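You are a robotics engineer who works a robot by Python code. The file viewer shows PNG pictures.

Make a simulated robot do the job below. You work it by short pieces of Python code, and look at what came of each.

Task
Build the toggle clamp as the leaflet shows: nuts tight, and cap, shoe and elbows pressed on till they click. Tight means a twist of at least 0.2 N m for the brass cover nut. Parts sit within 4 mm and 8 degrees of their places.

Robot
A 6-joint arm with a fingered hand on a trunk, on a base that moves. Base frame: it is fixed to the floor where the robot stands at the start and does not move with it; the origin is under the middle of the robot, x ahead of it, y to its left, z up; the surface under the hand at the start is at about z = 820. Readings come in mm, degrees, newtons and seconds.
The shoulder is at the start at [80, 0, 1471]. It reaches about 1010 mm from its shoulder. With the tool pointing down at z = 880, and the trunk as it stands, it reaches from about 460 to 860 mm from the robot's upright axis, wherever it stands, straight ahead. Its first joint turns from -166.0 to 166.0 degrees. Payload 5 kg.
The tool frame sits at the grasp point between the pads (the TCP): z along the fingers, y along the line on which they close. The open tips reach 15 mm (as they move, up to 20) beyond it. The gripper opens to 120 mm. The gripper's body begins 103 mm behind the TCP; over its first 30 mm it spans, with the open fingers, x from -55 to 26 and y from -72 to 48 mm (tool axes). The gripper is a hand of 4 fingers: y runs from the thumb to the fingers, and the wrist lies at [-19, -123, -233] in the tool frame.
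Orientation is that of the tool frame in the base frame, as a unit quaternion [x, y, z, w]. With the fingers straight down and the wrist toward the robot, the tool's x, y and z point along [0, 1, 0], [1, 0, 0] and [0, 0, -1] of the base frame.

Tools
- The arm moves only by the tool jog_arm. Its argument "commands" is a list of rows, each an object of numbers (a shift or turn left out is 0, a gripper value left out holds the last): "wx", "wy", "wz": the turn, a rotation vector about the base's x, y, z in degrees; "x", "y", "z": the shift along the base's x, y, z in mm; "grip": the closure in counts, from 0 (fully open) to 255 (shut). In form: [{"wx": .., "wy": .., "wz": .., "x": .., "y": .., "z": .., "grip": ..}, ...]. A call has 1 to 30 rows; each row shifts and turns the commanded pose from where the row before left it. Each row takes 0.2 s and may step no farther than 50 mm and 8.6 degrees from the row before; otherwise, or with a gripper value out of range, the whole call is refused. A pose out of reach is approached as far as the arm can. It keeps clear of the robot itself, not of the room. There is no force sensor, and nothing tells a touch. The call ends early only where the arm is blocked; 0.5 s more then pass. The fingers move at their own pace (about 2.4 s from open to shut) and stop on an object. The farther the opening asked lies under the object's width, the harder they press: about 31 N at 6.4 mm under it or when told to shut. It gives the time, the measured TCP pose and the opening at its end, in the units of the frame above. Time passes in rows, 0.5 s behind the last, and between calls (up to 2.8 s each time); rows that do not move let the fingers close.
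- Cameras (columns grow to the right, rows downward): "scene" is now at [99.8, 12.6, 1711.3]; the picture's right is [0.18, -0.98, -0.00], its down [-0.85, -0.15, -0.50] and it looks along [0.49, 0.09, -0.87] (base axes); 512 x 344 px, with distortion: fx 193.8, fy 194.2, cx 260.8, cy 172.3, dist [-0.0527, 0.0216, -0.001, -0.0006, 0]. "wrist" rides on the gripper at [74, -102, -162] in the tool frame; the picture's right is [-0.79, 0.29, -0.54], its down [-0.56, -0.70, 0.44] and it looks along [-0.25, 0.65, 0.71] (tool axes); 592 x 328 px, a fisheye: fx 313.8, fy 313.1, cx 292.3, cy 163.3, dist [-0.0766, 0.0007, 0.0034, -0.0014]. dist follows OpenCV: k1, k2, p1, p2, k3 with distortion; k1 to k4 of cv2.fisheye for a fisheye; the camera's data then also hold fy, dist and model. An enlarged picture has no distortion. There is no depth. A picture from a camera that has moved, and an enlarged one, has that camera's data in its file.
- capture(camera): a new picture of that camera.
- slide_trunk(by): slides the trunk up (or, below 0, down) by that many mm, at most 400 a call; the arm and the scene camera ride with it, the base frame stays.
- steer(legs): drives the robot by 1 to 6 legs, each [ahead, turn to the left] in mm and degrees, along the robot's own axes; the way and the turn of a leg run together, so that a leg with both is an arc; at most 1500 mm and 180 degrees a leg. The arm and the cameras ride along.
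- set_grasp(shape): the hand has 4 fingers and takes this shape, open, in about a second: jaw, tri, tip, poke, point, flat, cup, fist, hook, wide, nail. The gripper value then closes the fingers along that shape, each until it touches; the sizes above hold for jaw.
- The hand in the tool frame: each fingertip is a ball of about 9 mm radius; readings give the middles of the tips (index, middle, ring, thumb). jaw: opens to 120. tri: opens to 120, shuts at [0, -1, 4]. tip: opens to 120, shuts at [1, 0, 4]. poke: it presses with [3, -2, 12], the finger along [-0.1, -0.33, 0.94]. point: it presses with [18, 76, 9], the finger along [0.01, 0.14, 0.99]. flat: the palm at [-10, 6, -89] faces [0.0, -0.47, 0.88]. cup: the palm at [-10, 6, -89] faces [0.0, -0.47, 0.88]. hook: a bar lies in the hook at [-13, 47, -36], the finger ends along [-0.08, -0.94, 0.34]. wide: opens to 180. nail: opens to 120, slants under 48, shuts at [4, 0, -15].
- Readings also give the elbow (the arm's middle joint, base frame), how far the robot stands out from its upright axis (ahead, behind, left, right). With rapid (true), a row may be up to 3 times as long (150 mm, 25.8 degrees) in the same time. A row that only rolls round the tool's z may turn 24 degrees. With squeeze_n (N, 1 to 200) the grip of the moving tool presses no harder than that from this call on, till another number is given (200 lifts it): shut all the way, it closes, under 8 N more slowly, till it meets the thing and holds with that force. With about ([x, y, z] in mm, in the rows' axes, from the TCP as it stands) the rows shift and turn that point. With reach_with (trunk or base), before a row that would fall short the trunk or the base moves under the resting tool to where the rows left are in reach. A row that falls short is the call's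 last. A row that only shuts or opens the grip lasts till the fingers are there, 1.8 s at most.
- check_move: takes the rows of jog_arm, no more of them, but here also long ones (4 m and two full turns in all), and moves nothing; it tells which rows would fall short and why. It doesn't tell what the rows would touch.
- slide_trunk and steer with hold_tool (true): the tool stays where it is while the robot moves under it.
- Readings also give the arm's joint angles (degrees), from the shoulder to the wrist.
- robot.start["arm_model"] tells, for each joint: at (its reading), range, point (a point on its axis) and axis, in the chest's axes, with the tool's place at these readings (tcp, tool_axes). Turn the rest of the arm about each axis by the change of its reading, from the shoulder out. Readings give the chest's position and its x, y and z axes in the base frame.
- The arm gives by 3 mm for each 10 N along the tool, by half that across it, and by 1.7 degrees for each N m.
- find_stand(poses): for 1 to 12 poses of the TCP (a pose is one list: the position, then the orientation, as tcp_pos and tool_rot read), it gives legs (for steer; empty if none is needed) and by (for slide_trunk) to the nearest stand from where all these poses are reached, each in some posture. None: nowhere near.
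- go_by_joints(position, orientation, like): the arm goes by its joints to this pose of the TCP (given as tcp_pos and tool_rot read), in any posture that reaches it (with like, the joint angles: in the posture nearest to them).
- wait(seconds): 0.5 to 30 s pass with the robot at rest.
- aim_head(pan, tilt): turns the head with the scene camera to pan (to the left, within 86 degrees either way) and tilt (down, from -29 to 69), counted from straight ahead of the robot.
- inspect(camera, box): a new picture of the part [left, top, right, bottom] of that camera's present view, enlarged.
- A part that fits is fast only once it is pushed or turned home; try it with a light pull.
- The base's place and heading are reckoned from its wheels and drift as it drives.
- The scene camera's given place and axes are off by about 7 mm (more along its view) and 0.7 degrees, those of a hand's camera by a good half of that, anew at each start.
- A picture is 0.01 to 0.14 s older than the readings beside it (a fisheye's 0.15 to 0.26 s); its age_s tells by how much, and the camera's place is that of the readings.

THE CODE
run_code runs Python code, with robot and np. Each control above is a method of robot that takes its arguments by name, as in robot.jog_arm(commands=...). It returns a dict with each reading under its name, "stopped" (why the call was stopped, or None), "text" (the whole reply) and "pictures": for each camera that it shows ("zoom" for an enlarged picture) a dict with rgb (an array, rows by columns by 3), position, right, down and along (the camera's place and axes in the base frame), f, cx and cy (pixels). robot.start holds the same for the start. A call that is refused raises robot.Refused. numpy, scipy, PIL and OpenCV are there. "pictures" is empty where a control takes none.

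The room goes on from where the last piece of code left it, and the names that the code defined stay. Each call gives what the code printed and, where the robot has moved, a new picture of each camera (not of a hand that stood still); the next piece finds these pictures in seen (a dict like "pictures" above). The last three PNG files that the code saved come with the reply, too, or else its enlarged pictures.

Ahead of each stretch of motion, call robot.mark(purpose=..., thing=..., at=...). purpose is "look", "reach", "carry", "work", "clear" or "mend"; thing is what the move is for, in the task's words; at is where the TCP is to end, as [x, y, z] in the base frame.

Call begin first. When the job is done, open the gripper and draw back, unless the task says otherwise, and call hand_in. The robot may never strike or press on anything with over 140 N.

Request:
begin()

```text
The code runs in /workdir/runs/start0.
t: 0.0
tcp_pos: [706.0, -113.3, 1122.3]
tool_rot: [0.707, 0.708, 0.0, 0.001]
opening: 119.7
shape: jaw
fingertips: [[8.2, 67.8, 4.5], [-13.6, 68.8, 4.6], [-35.5, 69.1, -0.6], [0.5, -68.5, 1.4]]
joint angles: [14.6, 32.0, 0.0, 102.1, 8.8, -97.9, -10.6]
elbow: [318.7, -63.6, 1145.3]
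trunk travel left (down, up): [-750.0, 90.0]
robot x, y, heading: [1.7, -0.5, 0.2]
stands out: [798.0, 296.0, 338.0, 338.0]
chest position: [-0.0, 1.1, 1470.4]
chest axes: [[1.0, 0.0, -0.0001], [0.0, 1.0, 0.0], [0.0001, 0.0, 1.0]]
head pan, tilt: [10.3, 60.0]
at 0 s; pictures: scene, wrist
```

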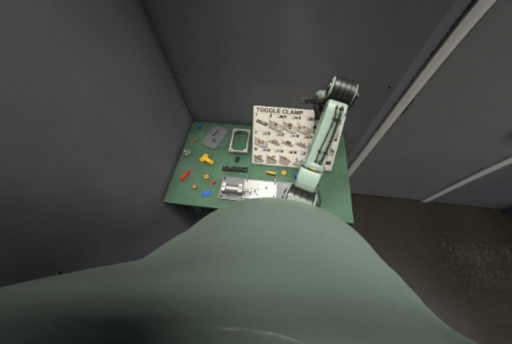

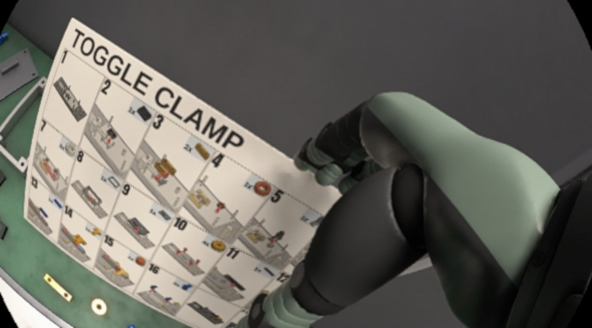

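```python
import json
from PIL import Image
print({k:(v if k!='pictures' else None) for k,v in robot.start.items()})
r=robot.inspect(camera='scene',box=[160,100,360,230])
z=r['pictures']['zoom']; print(z['rgb'].shape, {k:v for k,v in z.items() if k!='rgb'})
print(r['text'])
```

```text
{'stopped': None, 'text': 't: 0.0\ntcp_pos: [706.0, -113.3, 1122.3]\ntool_rot: [0.707, 0.708, 0.0, 0.001]\nopening: 119.7\nshape: jaw\nfingertips: [[8.2, 67.8, 4.5], [-13.6, 68.8, 4.6], [-35.5, 69.1, -0.6], [0.5, -68.5, 1.4]]\njoint angles: [14.6, 32.0, 0.0, 102.1, 8.8, -97.9, -10.6]\nelbow: [318.7, -63.6, 1145.3]\ntrunk travel left (down, up): [-750.0, 90.0]\nrobot x, y, heading: [1.7, -0.5, 0.2]\nstands out: [798.0, 296.0, 338.0, 338.0]\nchest position: [-0.0, 1.1, 1470.4]\nchest axes: [[1.0, 0.0, -0.0001], [0.0, 1.0, 0.0], [0.0001, 0.0, 1.0]]\nhead pan, tilt: [10.3, 60.0]', 't': 0.0, 'tcp_pos': [706.0, -113.3, 1122.3], 'tool_rot': [0.707, 0.708, 0.0, 0.001], 'opening': 119.7, 'shape': 'jaw', 'fingertips': [[8.2, 67.8, 4.5], [-13.6, 68.8, 4.6], [-35.5, 69.1, -0.6], [0.5, -68.5, 1.4]], 'joint angles': [14.6, 32.0, 0.0, 102.1, 8.8, -97.9, -10.6], 'elbow': [318.7, -63.6, 1145.3], 'trunk travel left (down, up)': [-750.0, 90.0], 'robot x, y, heading': [1.7, -0.5, 0.2], 'stands out': [798.0, 296.0, 338.0, 338.0], 'chest position': [-0.0, 1.1, 1470.4], 'chest axes': [[1.0, 0.0, -0.0001], [0.0, 1.0, 0.0], [0.0001, 0.0, 1.0]], 'head pan, tilt': [10.3, 60.0], 'pictures': None, 'arm_model': {'at': [14.65, 32.01, 0.0, 102.08, 8.83, -97.89, -10.56], 'range': [[-164.0, 164.0], [-66.0, 124.0], [0.0, 0.0], [2.0, 147.0], [-164.0, 164.0], [-115.0, 115.0], [-172.0, 172.0]], 'point': [[79.8, 0.1, 105.1], [79.9, 0.1, 0.1], [142.5, -16.3, -103.5], [320.4, -62.8, -324.6], [422.0, -89.4, -276.7], [582.6, -131.4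, -115.9], [624.8, -131.4, -171.8]], 'axis': [[0.0001, 0.0, -1.0], [-0.2529, -0.9675, 0.0], [0.0, 0.0, 0.0], [-0.2529, -0.9675, 0.0], [0.6949, -0.1816, 0.6958], [-0.1466, -0.983, -0.1102], [0.6019, -0.0003, -0.7986]], 'slides': [False, False, False, False, False, False, False], 'tcp': [705.6, -112.0, -348.9], 'tool_axes': [[0.0002, 1.0, -0.0002], [1.0, -0.0002, 0.0001], [0.0001, -0.0002, -1.0]]}}
(346, 512, 3) {'position': array([  99.8,   12.6, 1711.3]), 'right': array([ 1.783e-01, -9.840e-01, -1.000e-04]), 'down': array([-0.8522, -0.1544, -0.5   ]), 'along': array([ 0.492 ,  0.0892, -0.866 ]), 'f': 487.5, 'cx': 257.7, 'cy': 191.2, 'age_s': 0.048}
2.52 times; it has an f, cx and cy of its own
at 0 s; pictures: 002_zoom.png
```

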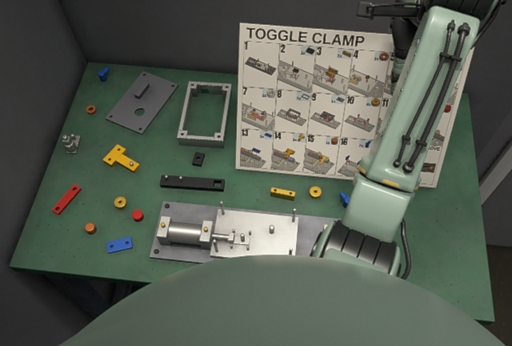

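```python
import os
def zoom(cam,box,name=None,scale=2):
    r=robot.inspect(camera=cam,box=list(box))
    z=r['pictures']['zoom']
    if name:
        im=Image.fromarray(z['rgb']); im=im.resize((im.width*scale,im.height*scale),Image.LANCZOS); im.save(name)
    return z
z1=zoom('scene',[248,102,333,160],'a.png')
z2=zoom('scene',[165,115,250,172],'b.png')
z3=zoom('scene',[165,155,250,212],'c.png')
print(z1['f'],z1['rgb'].shape)
```

```text
1141.0 (346, 512, 3)
at 0 s; pictures: a.png, b.png, c.png
```

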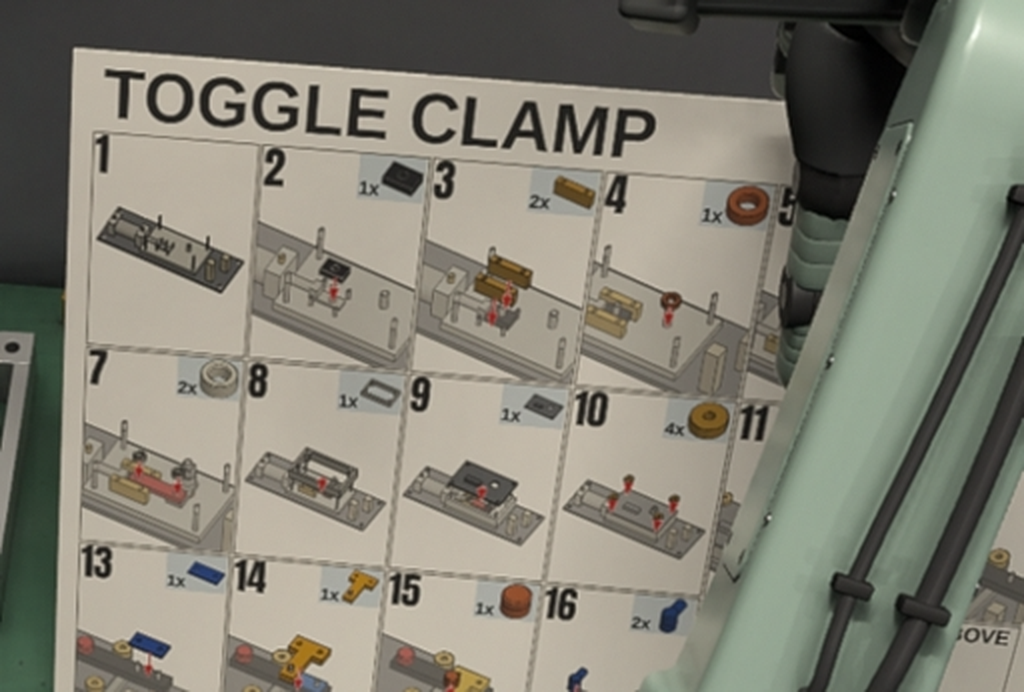

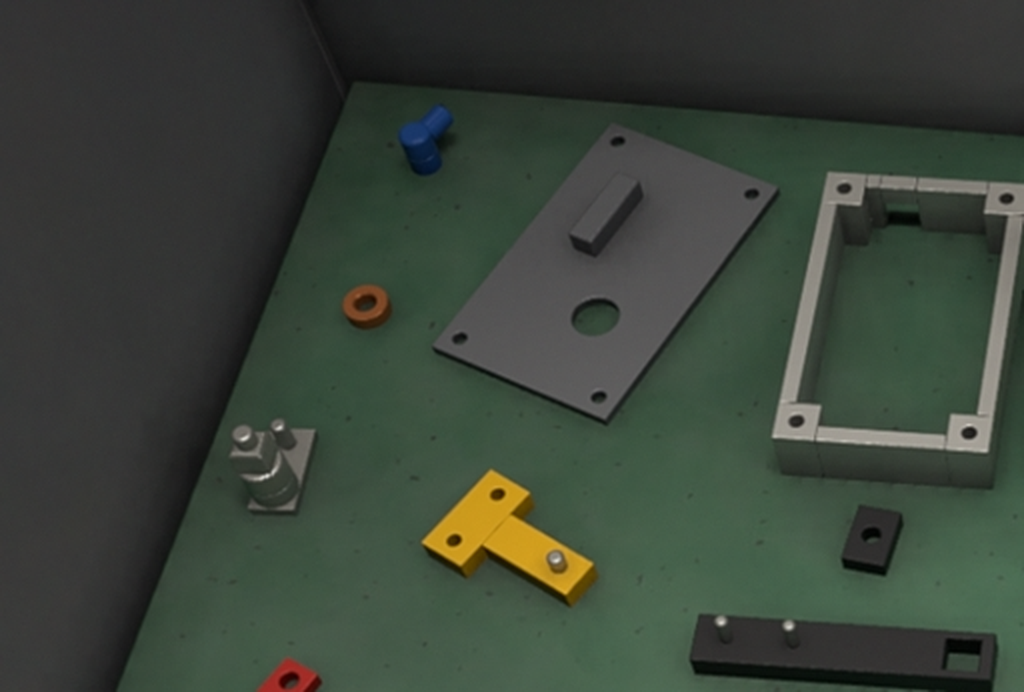

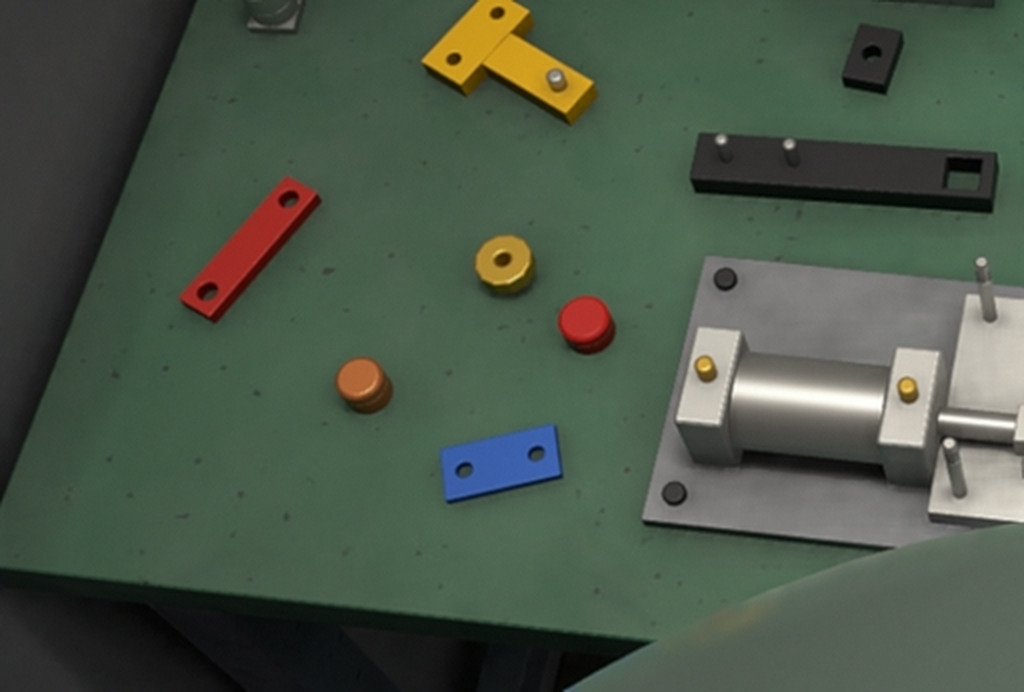

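```python
z1=zoom('scene',[248,132,333,190],'a.png')
z2=zoom('scene',[285,115,370,172],'b.png')
z3=zoom('scene',[215,160,300,217],'c.png')
```

```text
at 0 s; pictures: a.png, b.png, c.png
```

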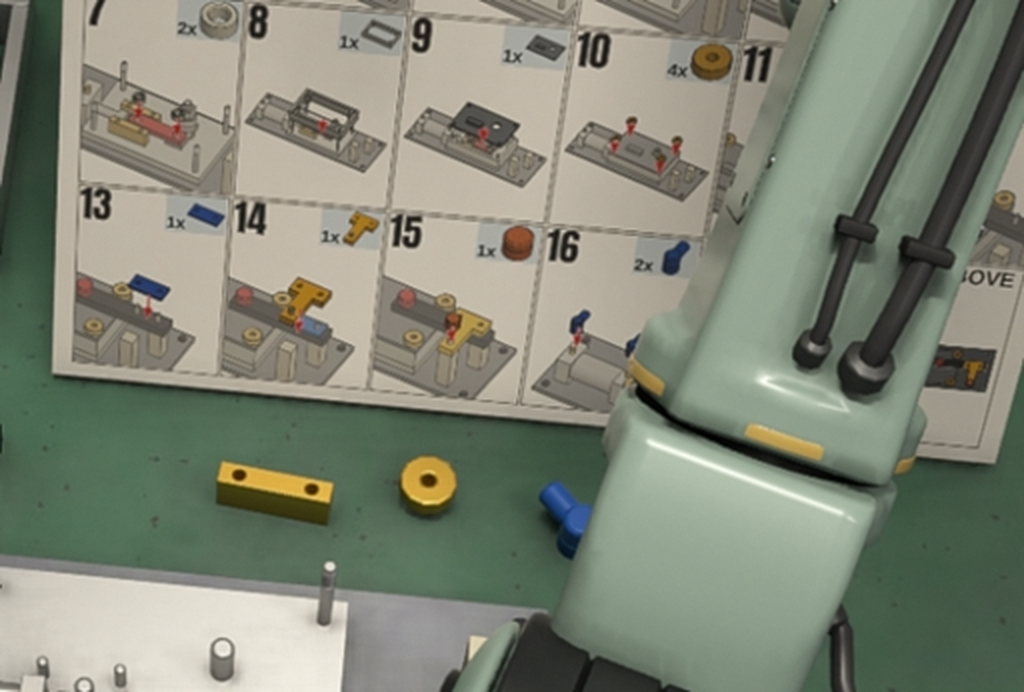

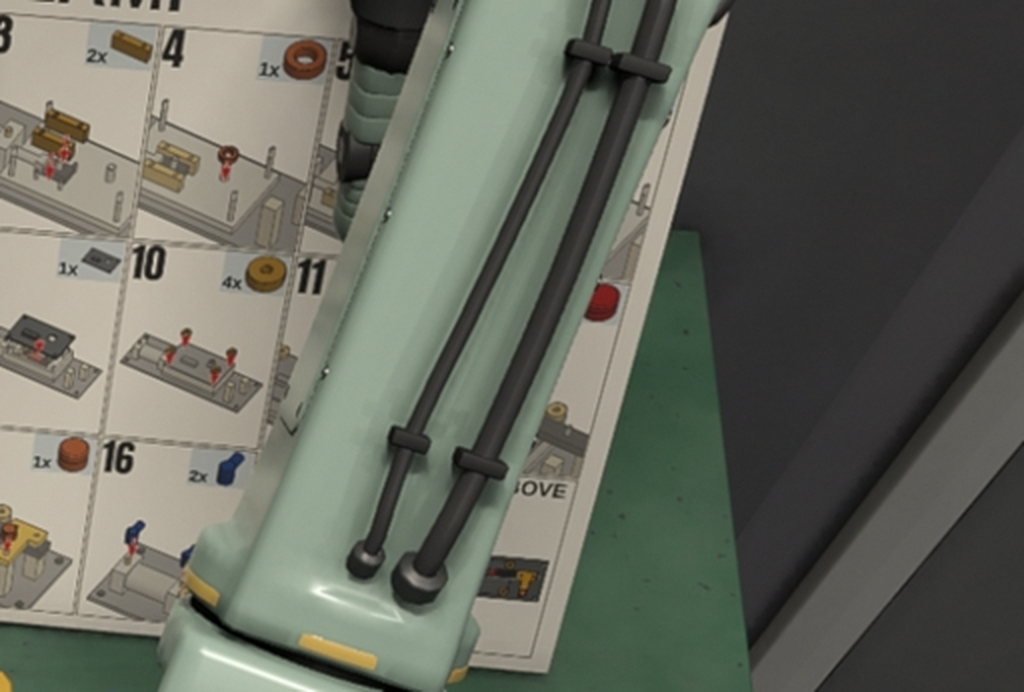

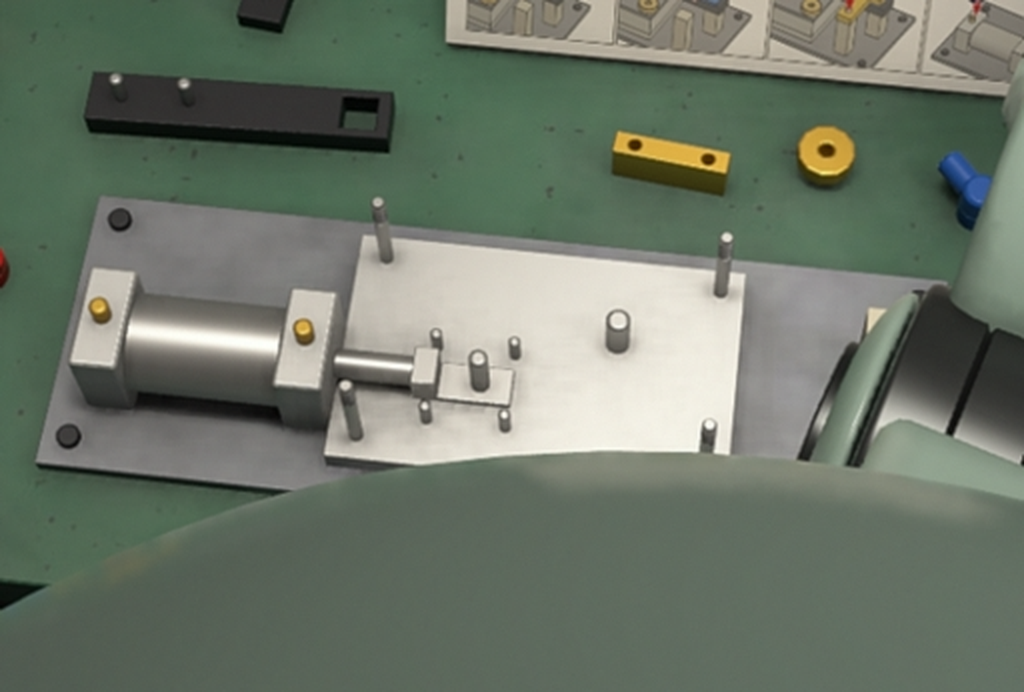

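```python
z1=zoom('wrist',[30,40,200,190],'a.png')
z2=zoom('wrist',[150,120,330,290],'b.png')
z3=zoom('wrist',[20,140,200,310],'c.png')
print(z1['rgb'].shape,z1['f'])
```

```text
(592, 592, 3) 540.8
at 0 s; pictures: a.png, b.png, c.png
```

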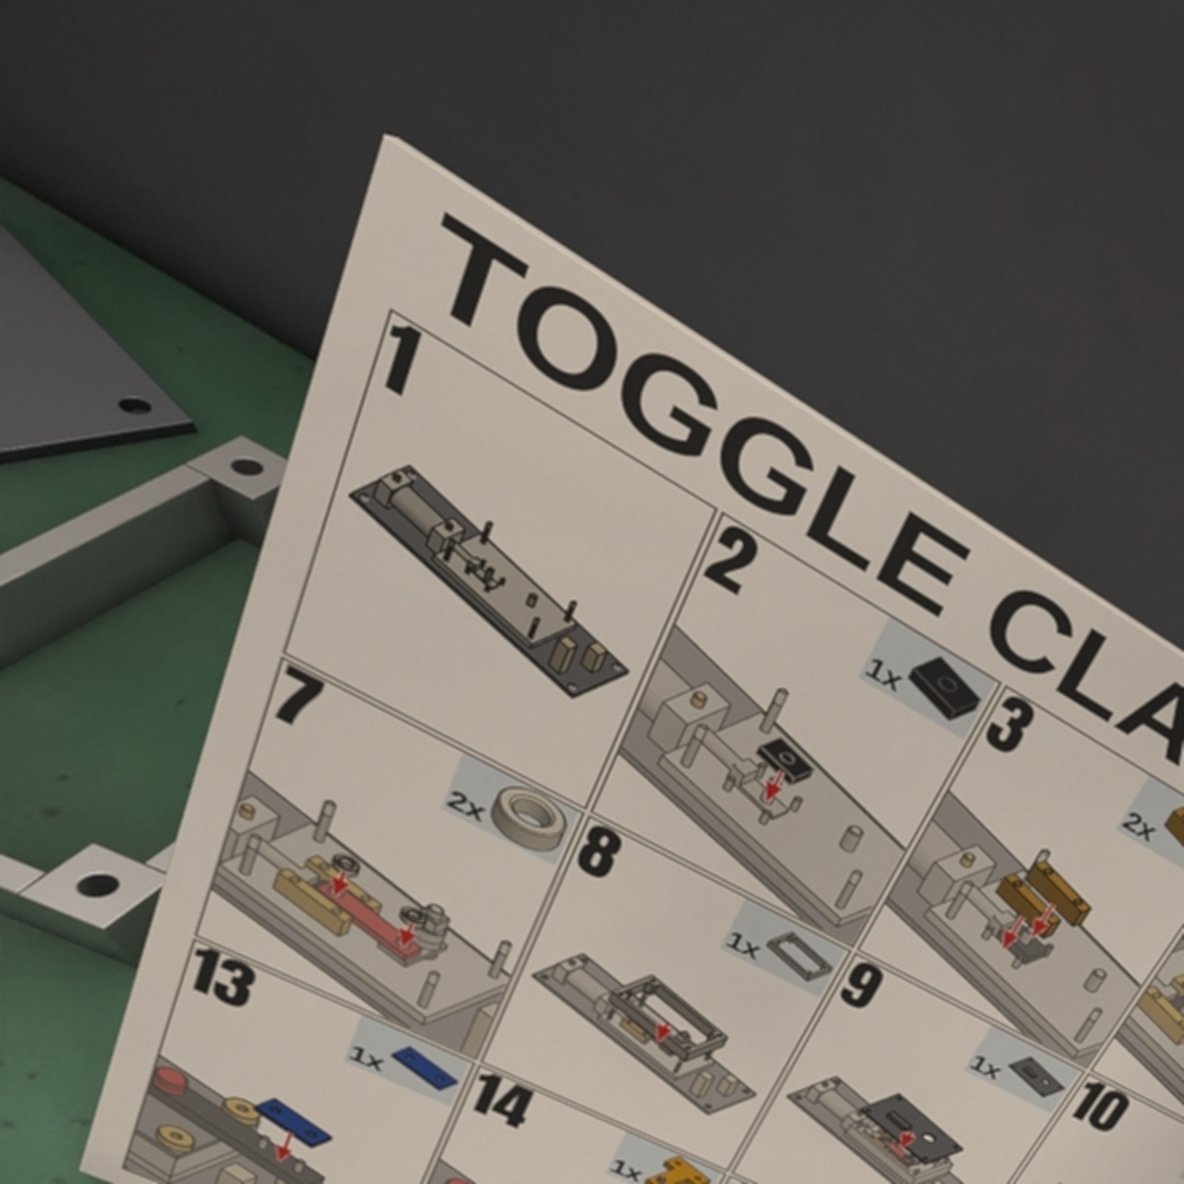

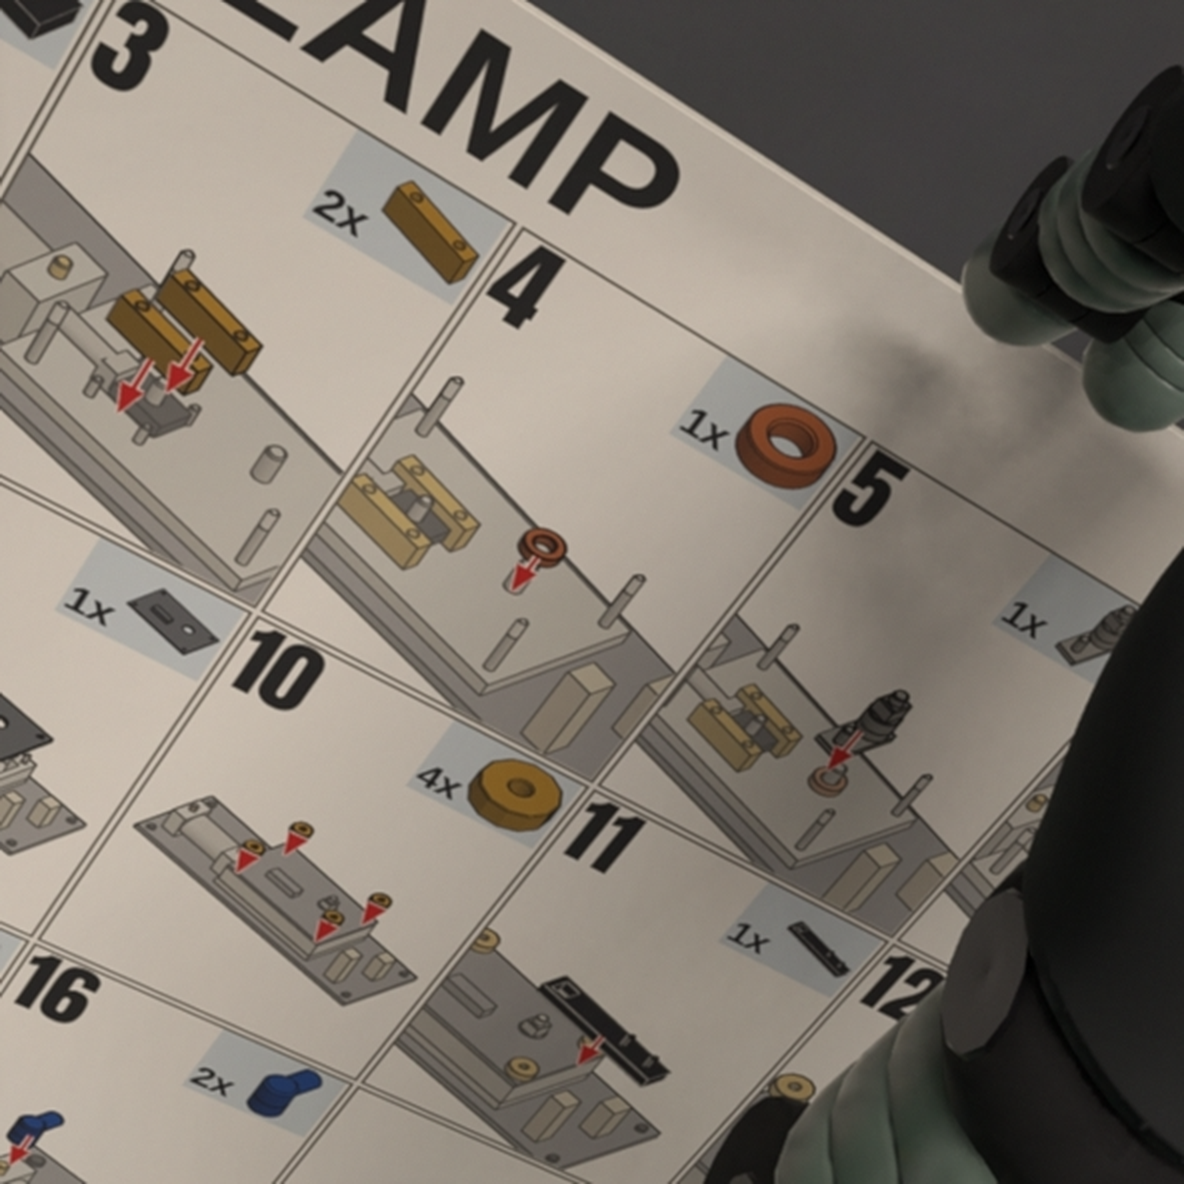

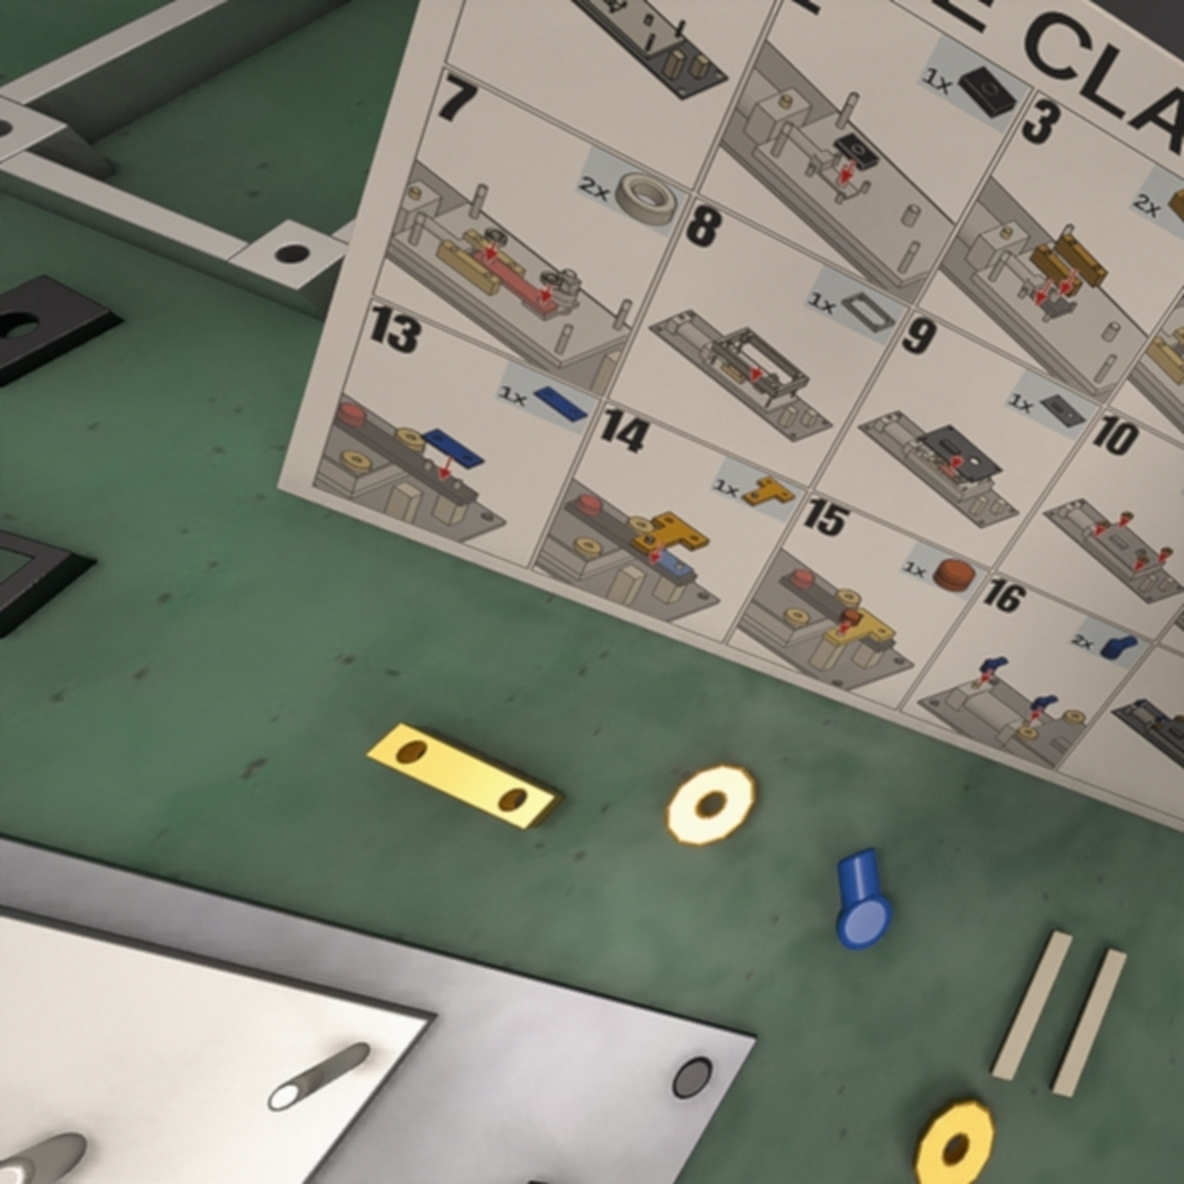

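```python
import time
for c,p in robot.start['pictures'].items():
    print(c,{k:v for k,v in p.items() if k!='rgb'})
print({k:v for k,v in z3.items() if k!='rgb'})
print(os.listdir('.'))
z1=zoom('wrist',[100,200,300,328],'a.png')
print({k:v for k,v in z1.items() if k!='rgb'}, z1['rgb'].shape)
z2=zoom('wrist',[0,0,592,328],'b.png')
print({k:v for k,v in z2.items() if k!='rgb'}, z2['rgb'].shape)
z3=zoom('scene',[290,170,375,227],'c.png')
```

```text
scene {'position': array([  99.8,   12.6, 1711.3]), 'right': array([ 1.783e-01, -9.840e-01, -1.000e-04]), 'down': array([-0.8522, -0.1544, -0.5   ]), 'along': array([ 0.492 ,  0.0892, -0.866 ]), 'f': 193.8, 'cx': 260.8, 'cy': 172.3, 'fy': 194.2, 'dist': array([-0.0527,  0.0216, -0.001 , -0.0006,  0.    ]), 'model': 'radial', 'age_s': 0.048}
wrist {'position': array([ 603.1,  -37.6, 1283.4]), 'right': array([ 0.2865, -0.7899,  0.5422]), 'down': array([-0.7005, -0.5587, -0.4439]), 'along': array([ 0.6536, -0.2526, -0.7134]), 'f': 313.8, 'cx': 292.3, 'cy': 163.3, 'fy': 313.1, 'dist': array([-0.0766,  0.0007,  0.0034, -0.0014]), 'model': 'fisheye', 'age_s': 0.241}
{'position': array([ 603.1,  -37.6, 1283.4]), 'right': array([ 0.2865, -0.7899,  0.5422]), 'down': array([-0.7005, -0.5587, -0.4439]), 'along': array([ 0.6536, -0.2526, -0.7134]), 'f': 443.9, 'cx': 727.6, 'cy': 124.8, 'age_s': 0.241}
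['now.json', '.link', '.new', 'a.png', '.mark', 'c.png', '.shown', 'printed.txt', 'pics', 'b.png']
{'position': array([ 603.1,  -37.6, 1283.4]), 'right': array([ 0.2865, -0.7899,  0.5422]), 'down': array([-0.7005, -0.5587, -0.4439]), 'along': array([ 0.6536, -0.2526, -0.7134]), 'f': 658.4, 'cx': 573.4, 'cy': 10.8, 'age_s': 0.241} (592, 592, 3)
{'position': array([ 603.1,  -37.6, 1283.4]), 'right': array([ 0.2865, -0.7899,  0.5422]), 'down': array([-0.7005, -0.5587, -0.4439]), 'along': array([ 0.6536, -0.2526, -0.7134]), 'f': 138.1, 'cx': 295.8, 'cy': 295.8, 'age_s': 0.241} (592, 592, 3)
at 0 s; pictures: a.png, b.png, c.png
```

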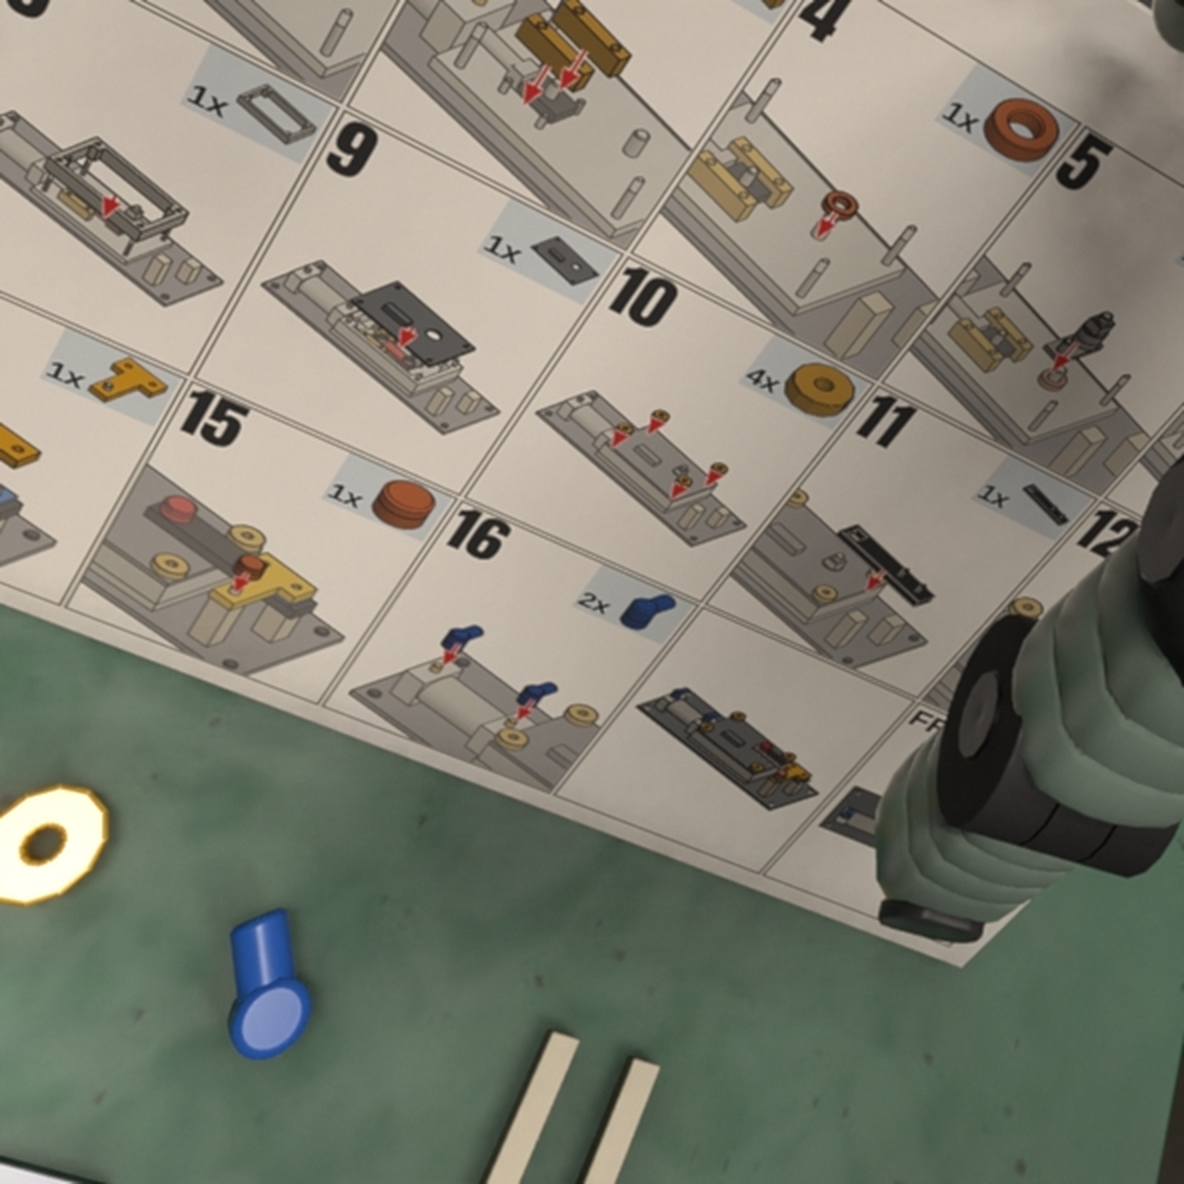

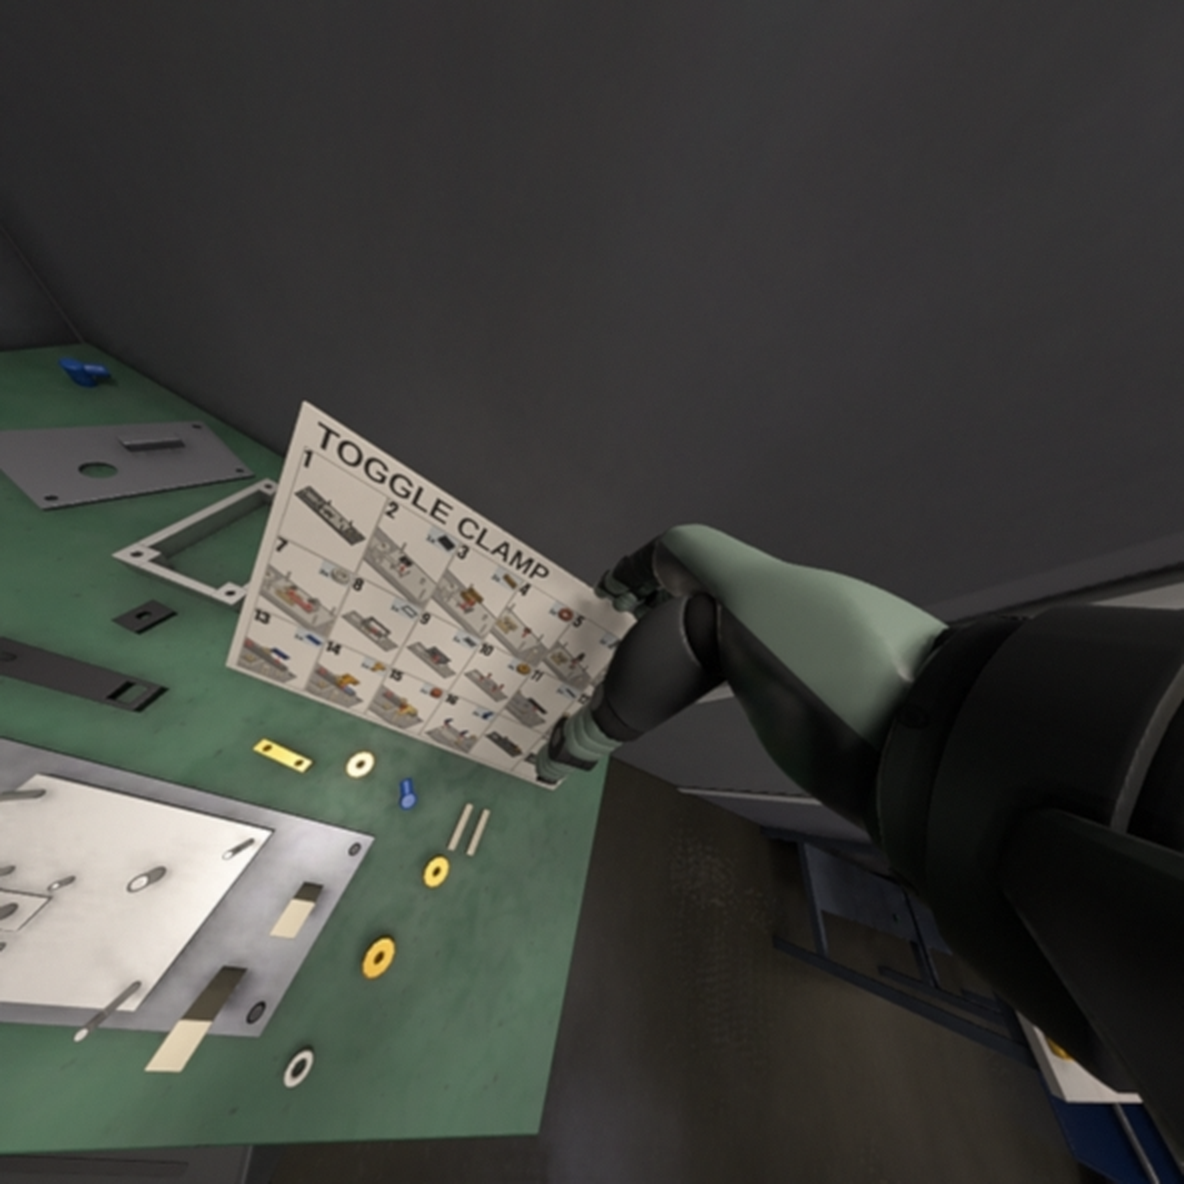

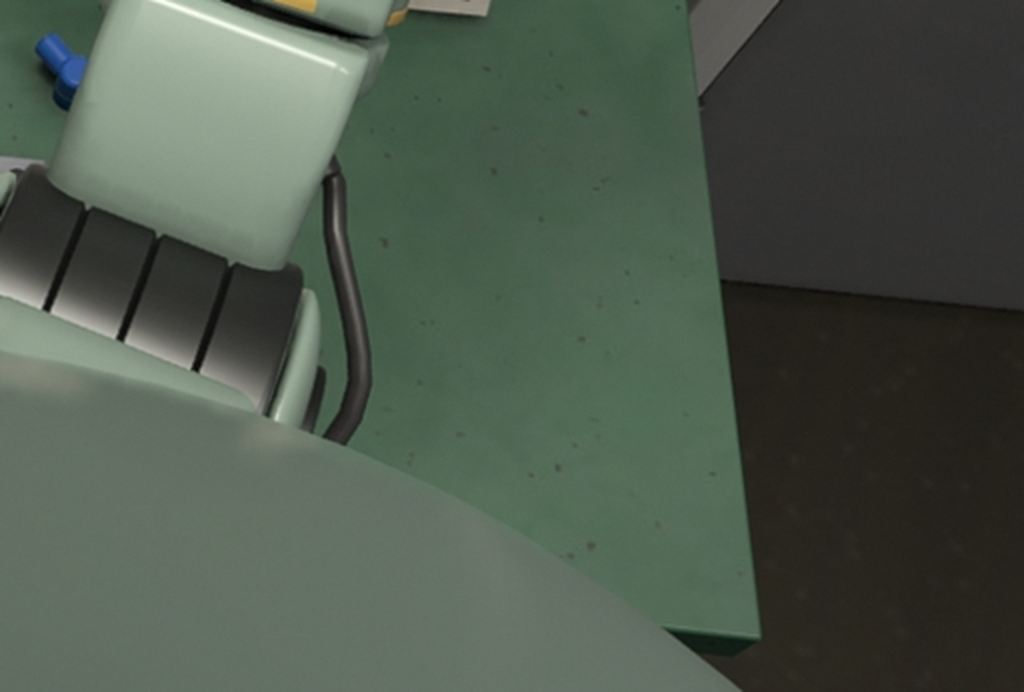

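```python
lib=r'''
import numpy as np, cv2, os, pickle, time
from PIL import Image, ImageDraw
from scipy.spatial.transform import Rotation as Rot
def camR(p): 
    R=np.array([p['right'],p['down'],p['along']],float).T
    U,S,Vt=np.linalg.svd(R); return U@Vt
def ray(p,u,v):
    d=camR(p)@np.array([(u-p['cx'])/p['f'],(v-p['cy'])/p['f'],1.0]); return np.array(p['position'],float),d/np.linalg.norm(d)
def onz(p,u,v,z):
    o,d=ray(p,u,v); return o+d*(z-o[2])/d[2]
def proj(p,X):
    X=np.asarray(X,float); c=(X-np.array(p['position']))@camR(p)
    return np.stack([p['cx']+p['f']*c[...,0]/c[...,2],p['cy']+p['f']*c[...,1]/c[...,2]],-1)
def projraw(p,X):
    X=np.asarray(X,float); c=(X-np.array(p['position']))@camR(p)
    k=p['dist']
    if p['model']=='fisheye':
        r=np.hypot(c[...,0],c[...,1]); th=np.arctan2(r,c[...,2]); td=th*(1+k[0]*th**2+k[1]*th**4+k[2]*th**6+k[3]*th**8)
        s=td/np.maximum(r,1e-9); return np.stack([p['cx']+p['f']*c[...,0]*s,p['cy']+p['fy']*c[...,1]*s],-1)
    x=c[...,0]/c[...,2]; y=c[...,1]/c[...,2]; r2=x*x+y*y; g=1+k[0]*r2+k[1]*r2*r2+k[4]*r2**3
    return np.stack([p['cx']+p['f']*(x*g+2*k[2]*x*y+k[3]*(r2+2*x*x)),p['cy']+p['fy']*(y*g+k[2]*(r2+2*y*y)+2*k[3]*x*y)],-1)
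def ortho(p,x0,x1,y0,y1,z,res):
    # top view: up = +x, right = -y
    H=int(round((x1-x0)/res)); W=int(round((y1-y0)/res))
    xs=x1-(np.arange(H)+.5)*res; ys=y1-(np.arange(W)+.5)*res
    G=np.stack([np.repeat(xs[:,None],W,1),np.repeat(ys[None],H,0),np.full((H,W),z)],-1)
    uv=proj(p,G).astype(np.float32)
    return cv2.remap(p['rgb'],uv[...,0],uv[...,1],cv2.INTER_CUBIC)
def grid(im,x0,x1,y0,y1,res,step=50,col=(255,255,0)):
    im=Image.fromarray(im); d=ImageDraw.Draw(im,'RGBA')
    for x in np.arange(np.ceil(x0/step)*step,x1,step):
        v=(x1-x)/res-.5; d.line([(0,v),(im.width,v)],fill=col+(70,)); d.text((2,v),'%g'%x,fill=col)
    for y in np.arange(np.ceil(y0/step)*step,y1,step):
        u=(y1-y)/res-.5; d.line([(u,0),(u,im.height)],fill=col+(70,)); d.text((u+2,2),'%g'%y,fill=col)
    return im
def tri(obs):
    A=np.zeros((3,3));b=np.zeros(3)
    for p,u,v in obs:
        o,d=ray(p,u,v); M=np.eye(3)-np.outer(d,d); A+=M; b+=M@o
    X=np.linalg.solve(A,b)
    return X,[round(float(np.linalg.norm(np.cross(X-ray(p,u,v)[0],ray(p,u,v)[1]))),2) for p,u,v in obs]
'''
open('lib1.py','w').write(lib); exec(lib)
np.set_printoptions(precision=2,suppress=True,linewidth=150)
S0=zoom('scene',[160,100,360,230]); W0=z2
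ex=(330,900,-400,560)
grid(ortho(S0,*ex,820,0.8),*ex,0.8).save('a.png')
grid(ortho(W0,*ex,820,0.8),*ex,0.8).save('b.png')
for box in ([-50,250,50,350],[0,228,100,328],[0,273,55,328]):
    try:
        z=zoom('wrist',box); print(box,z['f'],z['cx'],z['cy'],z['rgb'].shape)
    except Exception as e: print(box,e)
```

```text
[-50, 250, 50, 350] -50 is not a number from 0 to 592
[0, 228, 100, 328] 312.9 670.9 -79.3 (592, 592, 3)
[0, 273, 55, 328] 363.1 778.4 -186.8 (592, 592, 3)
at 0 s; pictures: a.png, b.png
```

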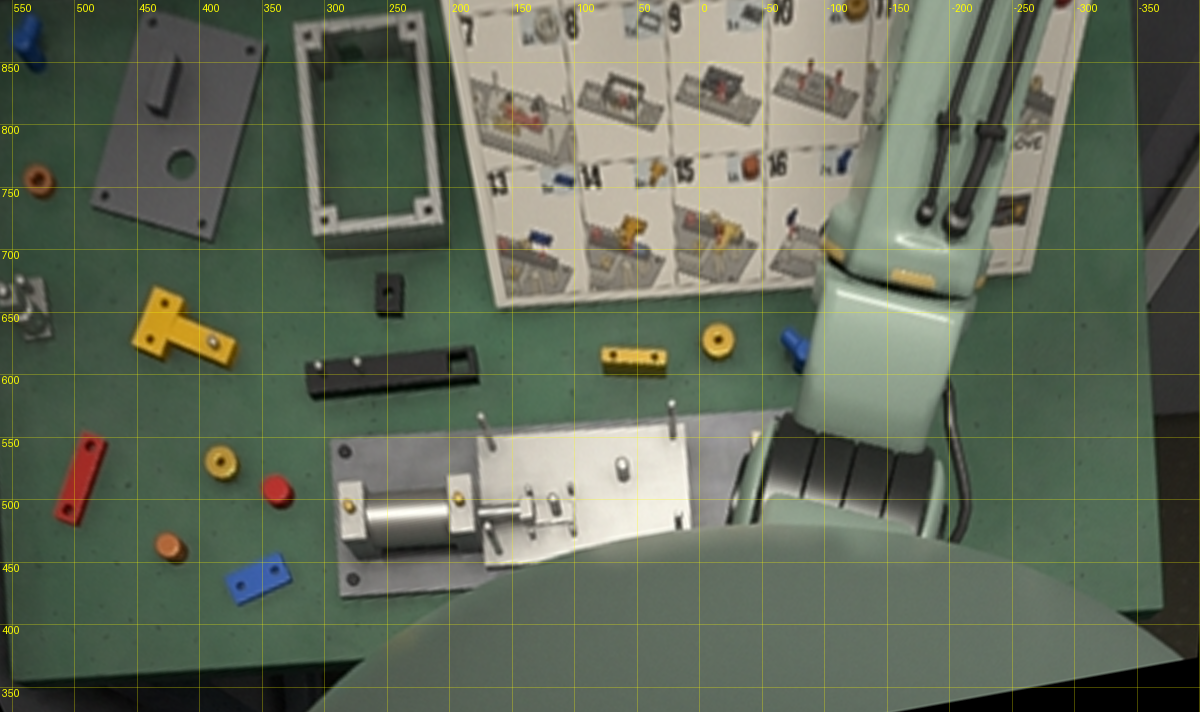

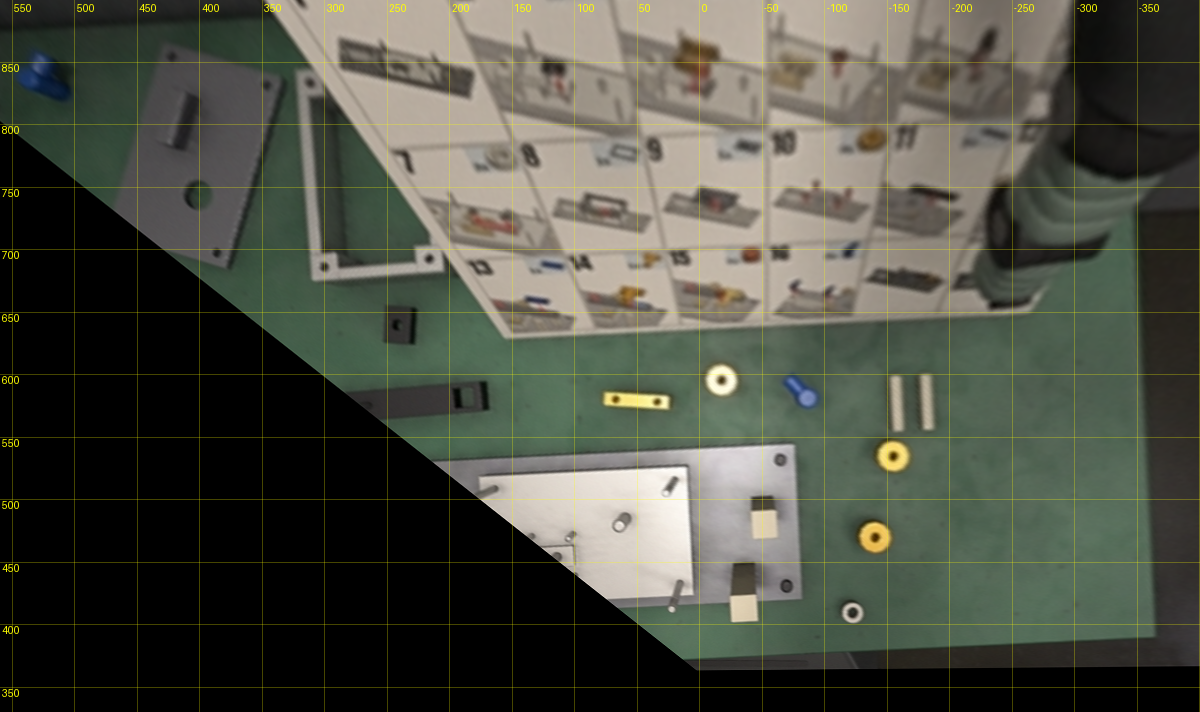

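```python
DB={}
def tiles(cam,boxes):
    return [robot.inspect(camera=cam,box=[float(b) for b in box])['pictures']['zoom'] for box in boxes]
def save(z,name,scale=2):
    a=z['rgb'] if isinstance(z,dict) else z
    im=Image.fromarray(a) if isinstance(a,np.ndarray) else a
    im.resize((int(im.width*scale),int(im.height*scale)),Image.BICUBIC).save(name)
DB['s0']=tiles('scene',[[x,y,x+85,y+57] for x in (160,225,285) for y in (100,135,170)])
DB['w0']=tiles('wrist',[[0,310,200,328],[60,320,260,328],[100,320,330,328],[0,200,100,328],[0,60,70,200],[30,230,130,328],[90,270,190,328]])
for z in DB['w0']: print(z['f'],z['cx'],z['cy'])
save(DB['w0'][0],'a.png');save(DB['w0'][1],'b.png');save(DB['w0'][2],'c.png')
```

```text
327.8 702.9 -111.3
541.9 654.6 -89.4
586.9 511.2 -89.3
295.5 633.5 -41.9
696.3 1230.9 443.6
600.0 950.6 -77.1
1013.1 956.5 -285.0
at 0 s; pictures: a.png, b.png, c.png
```

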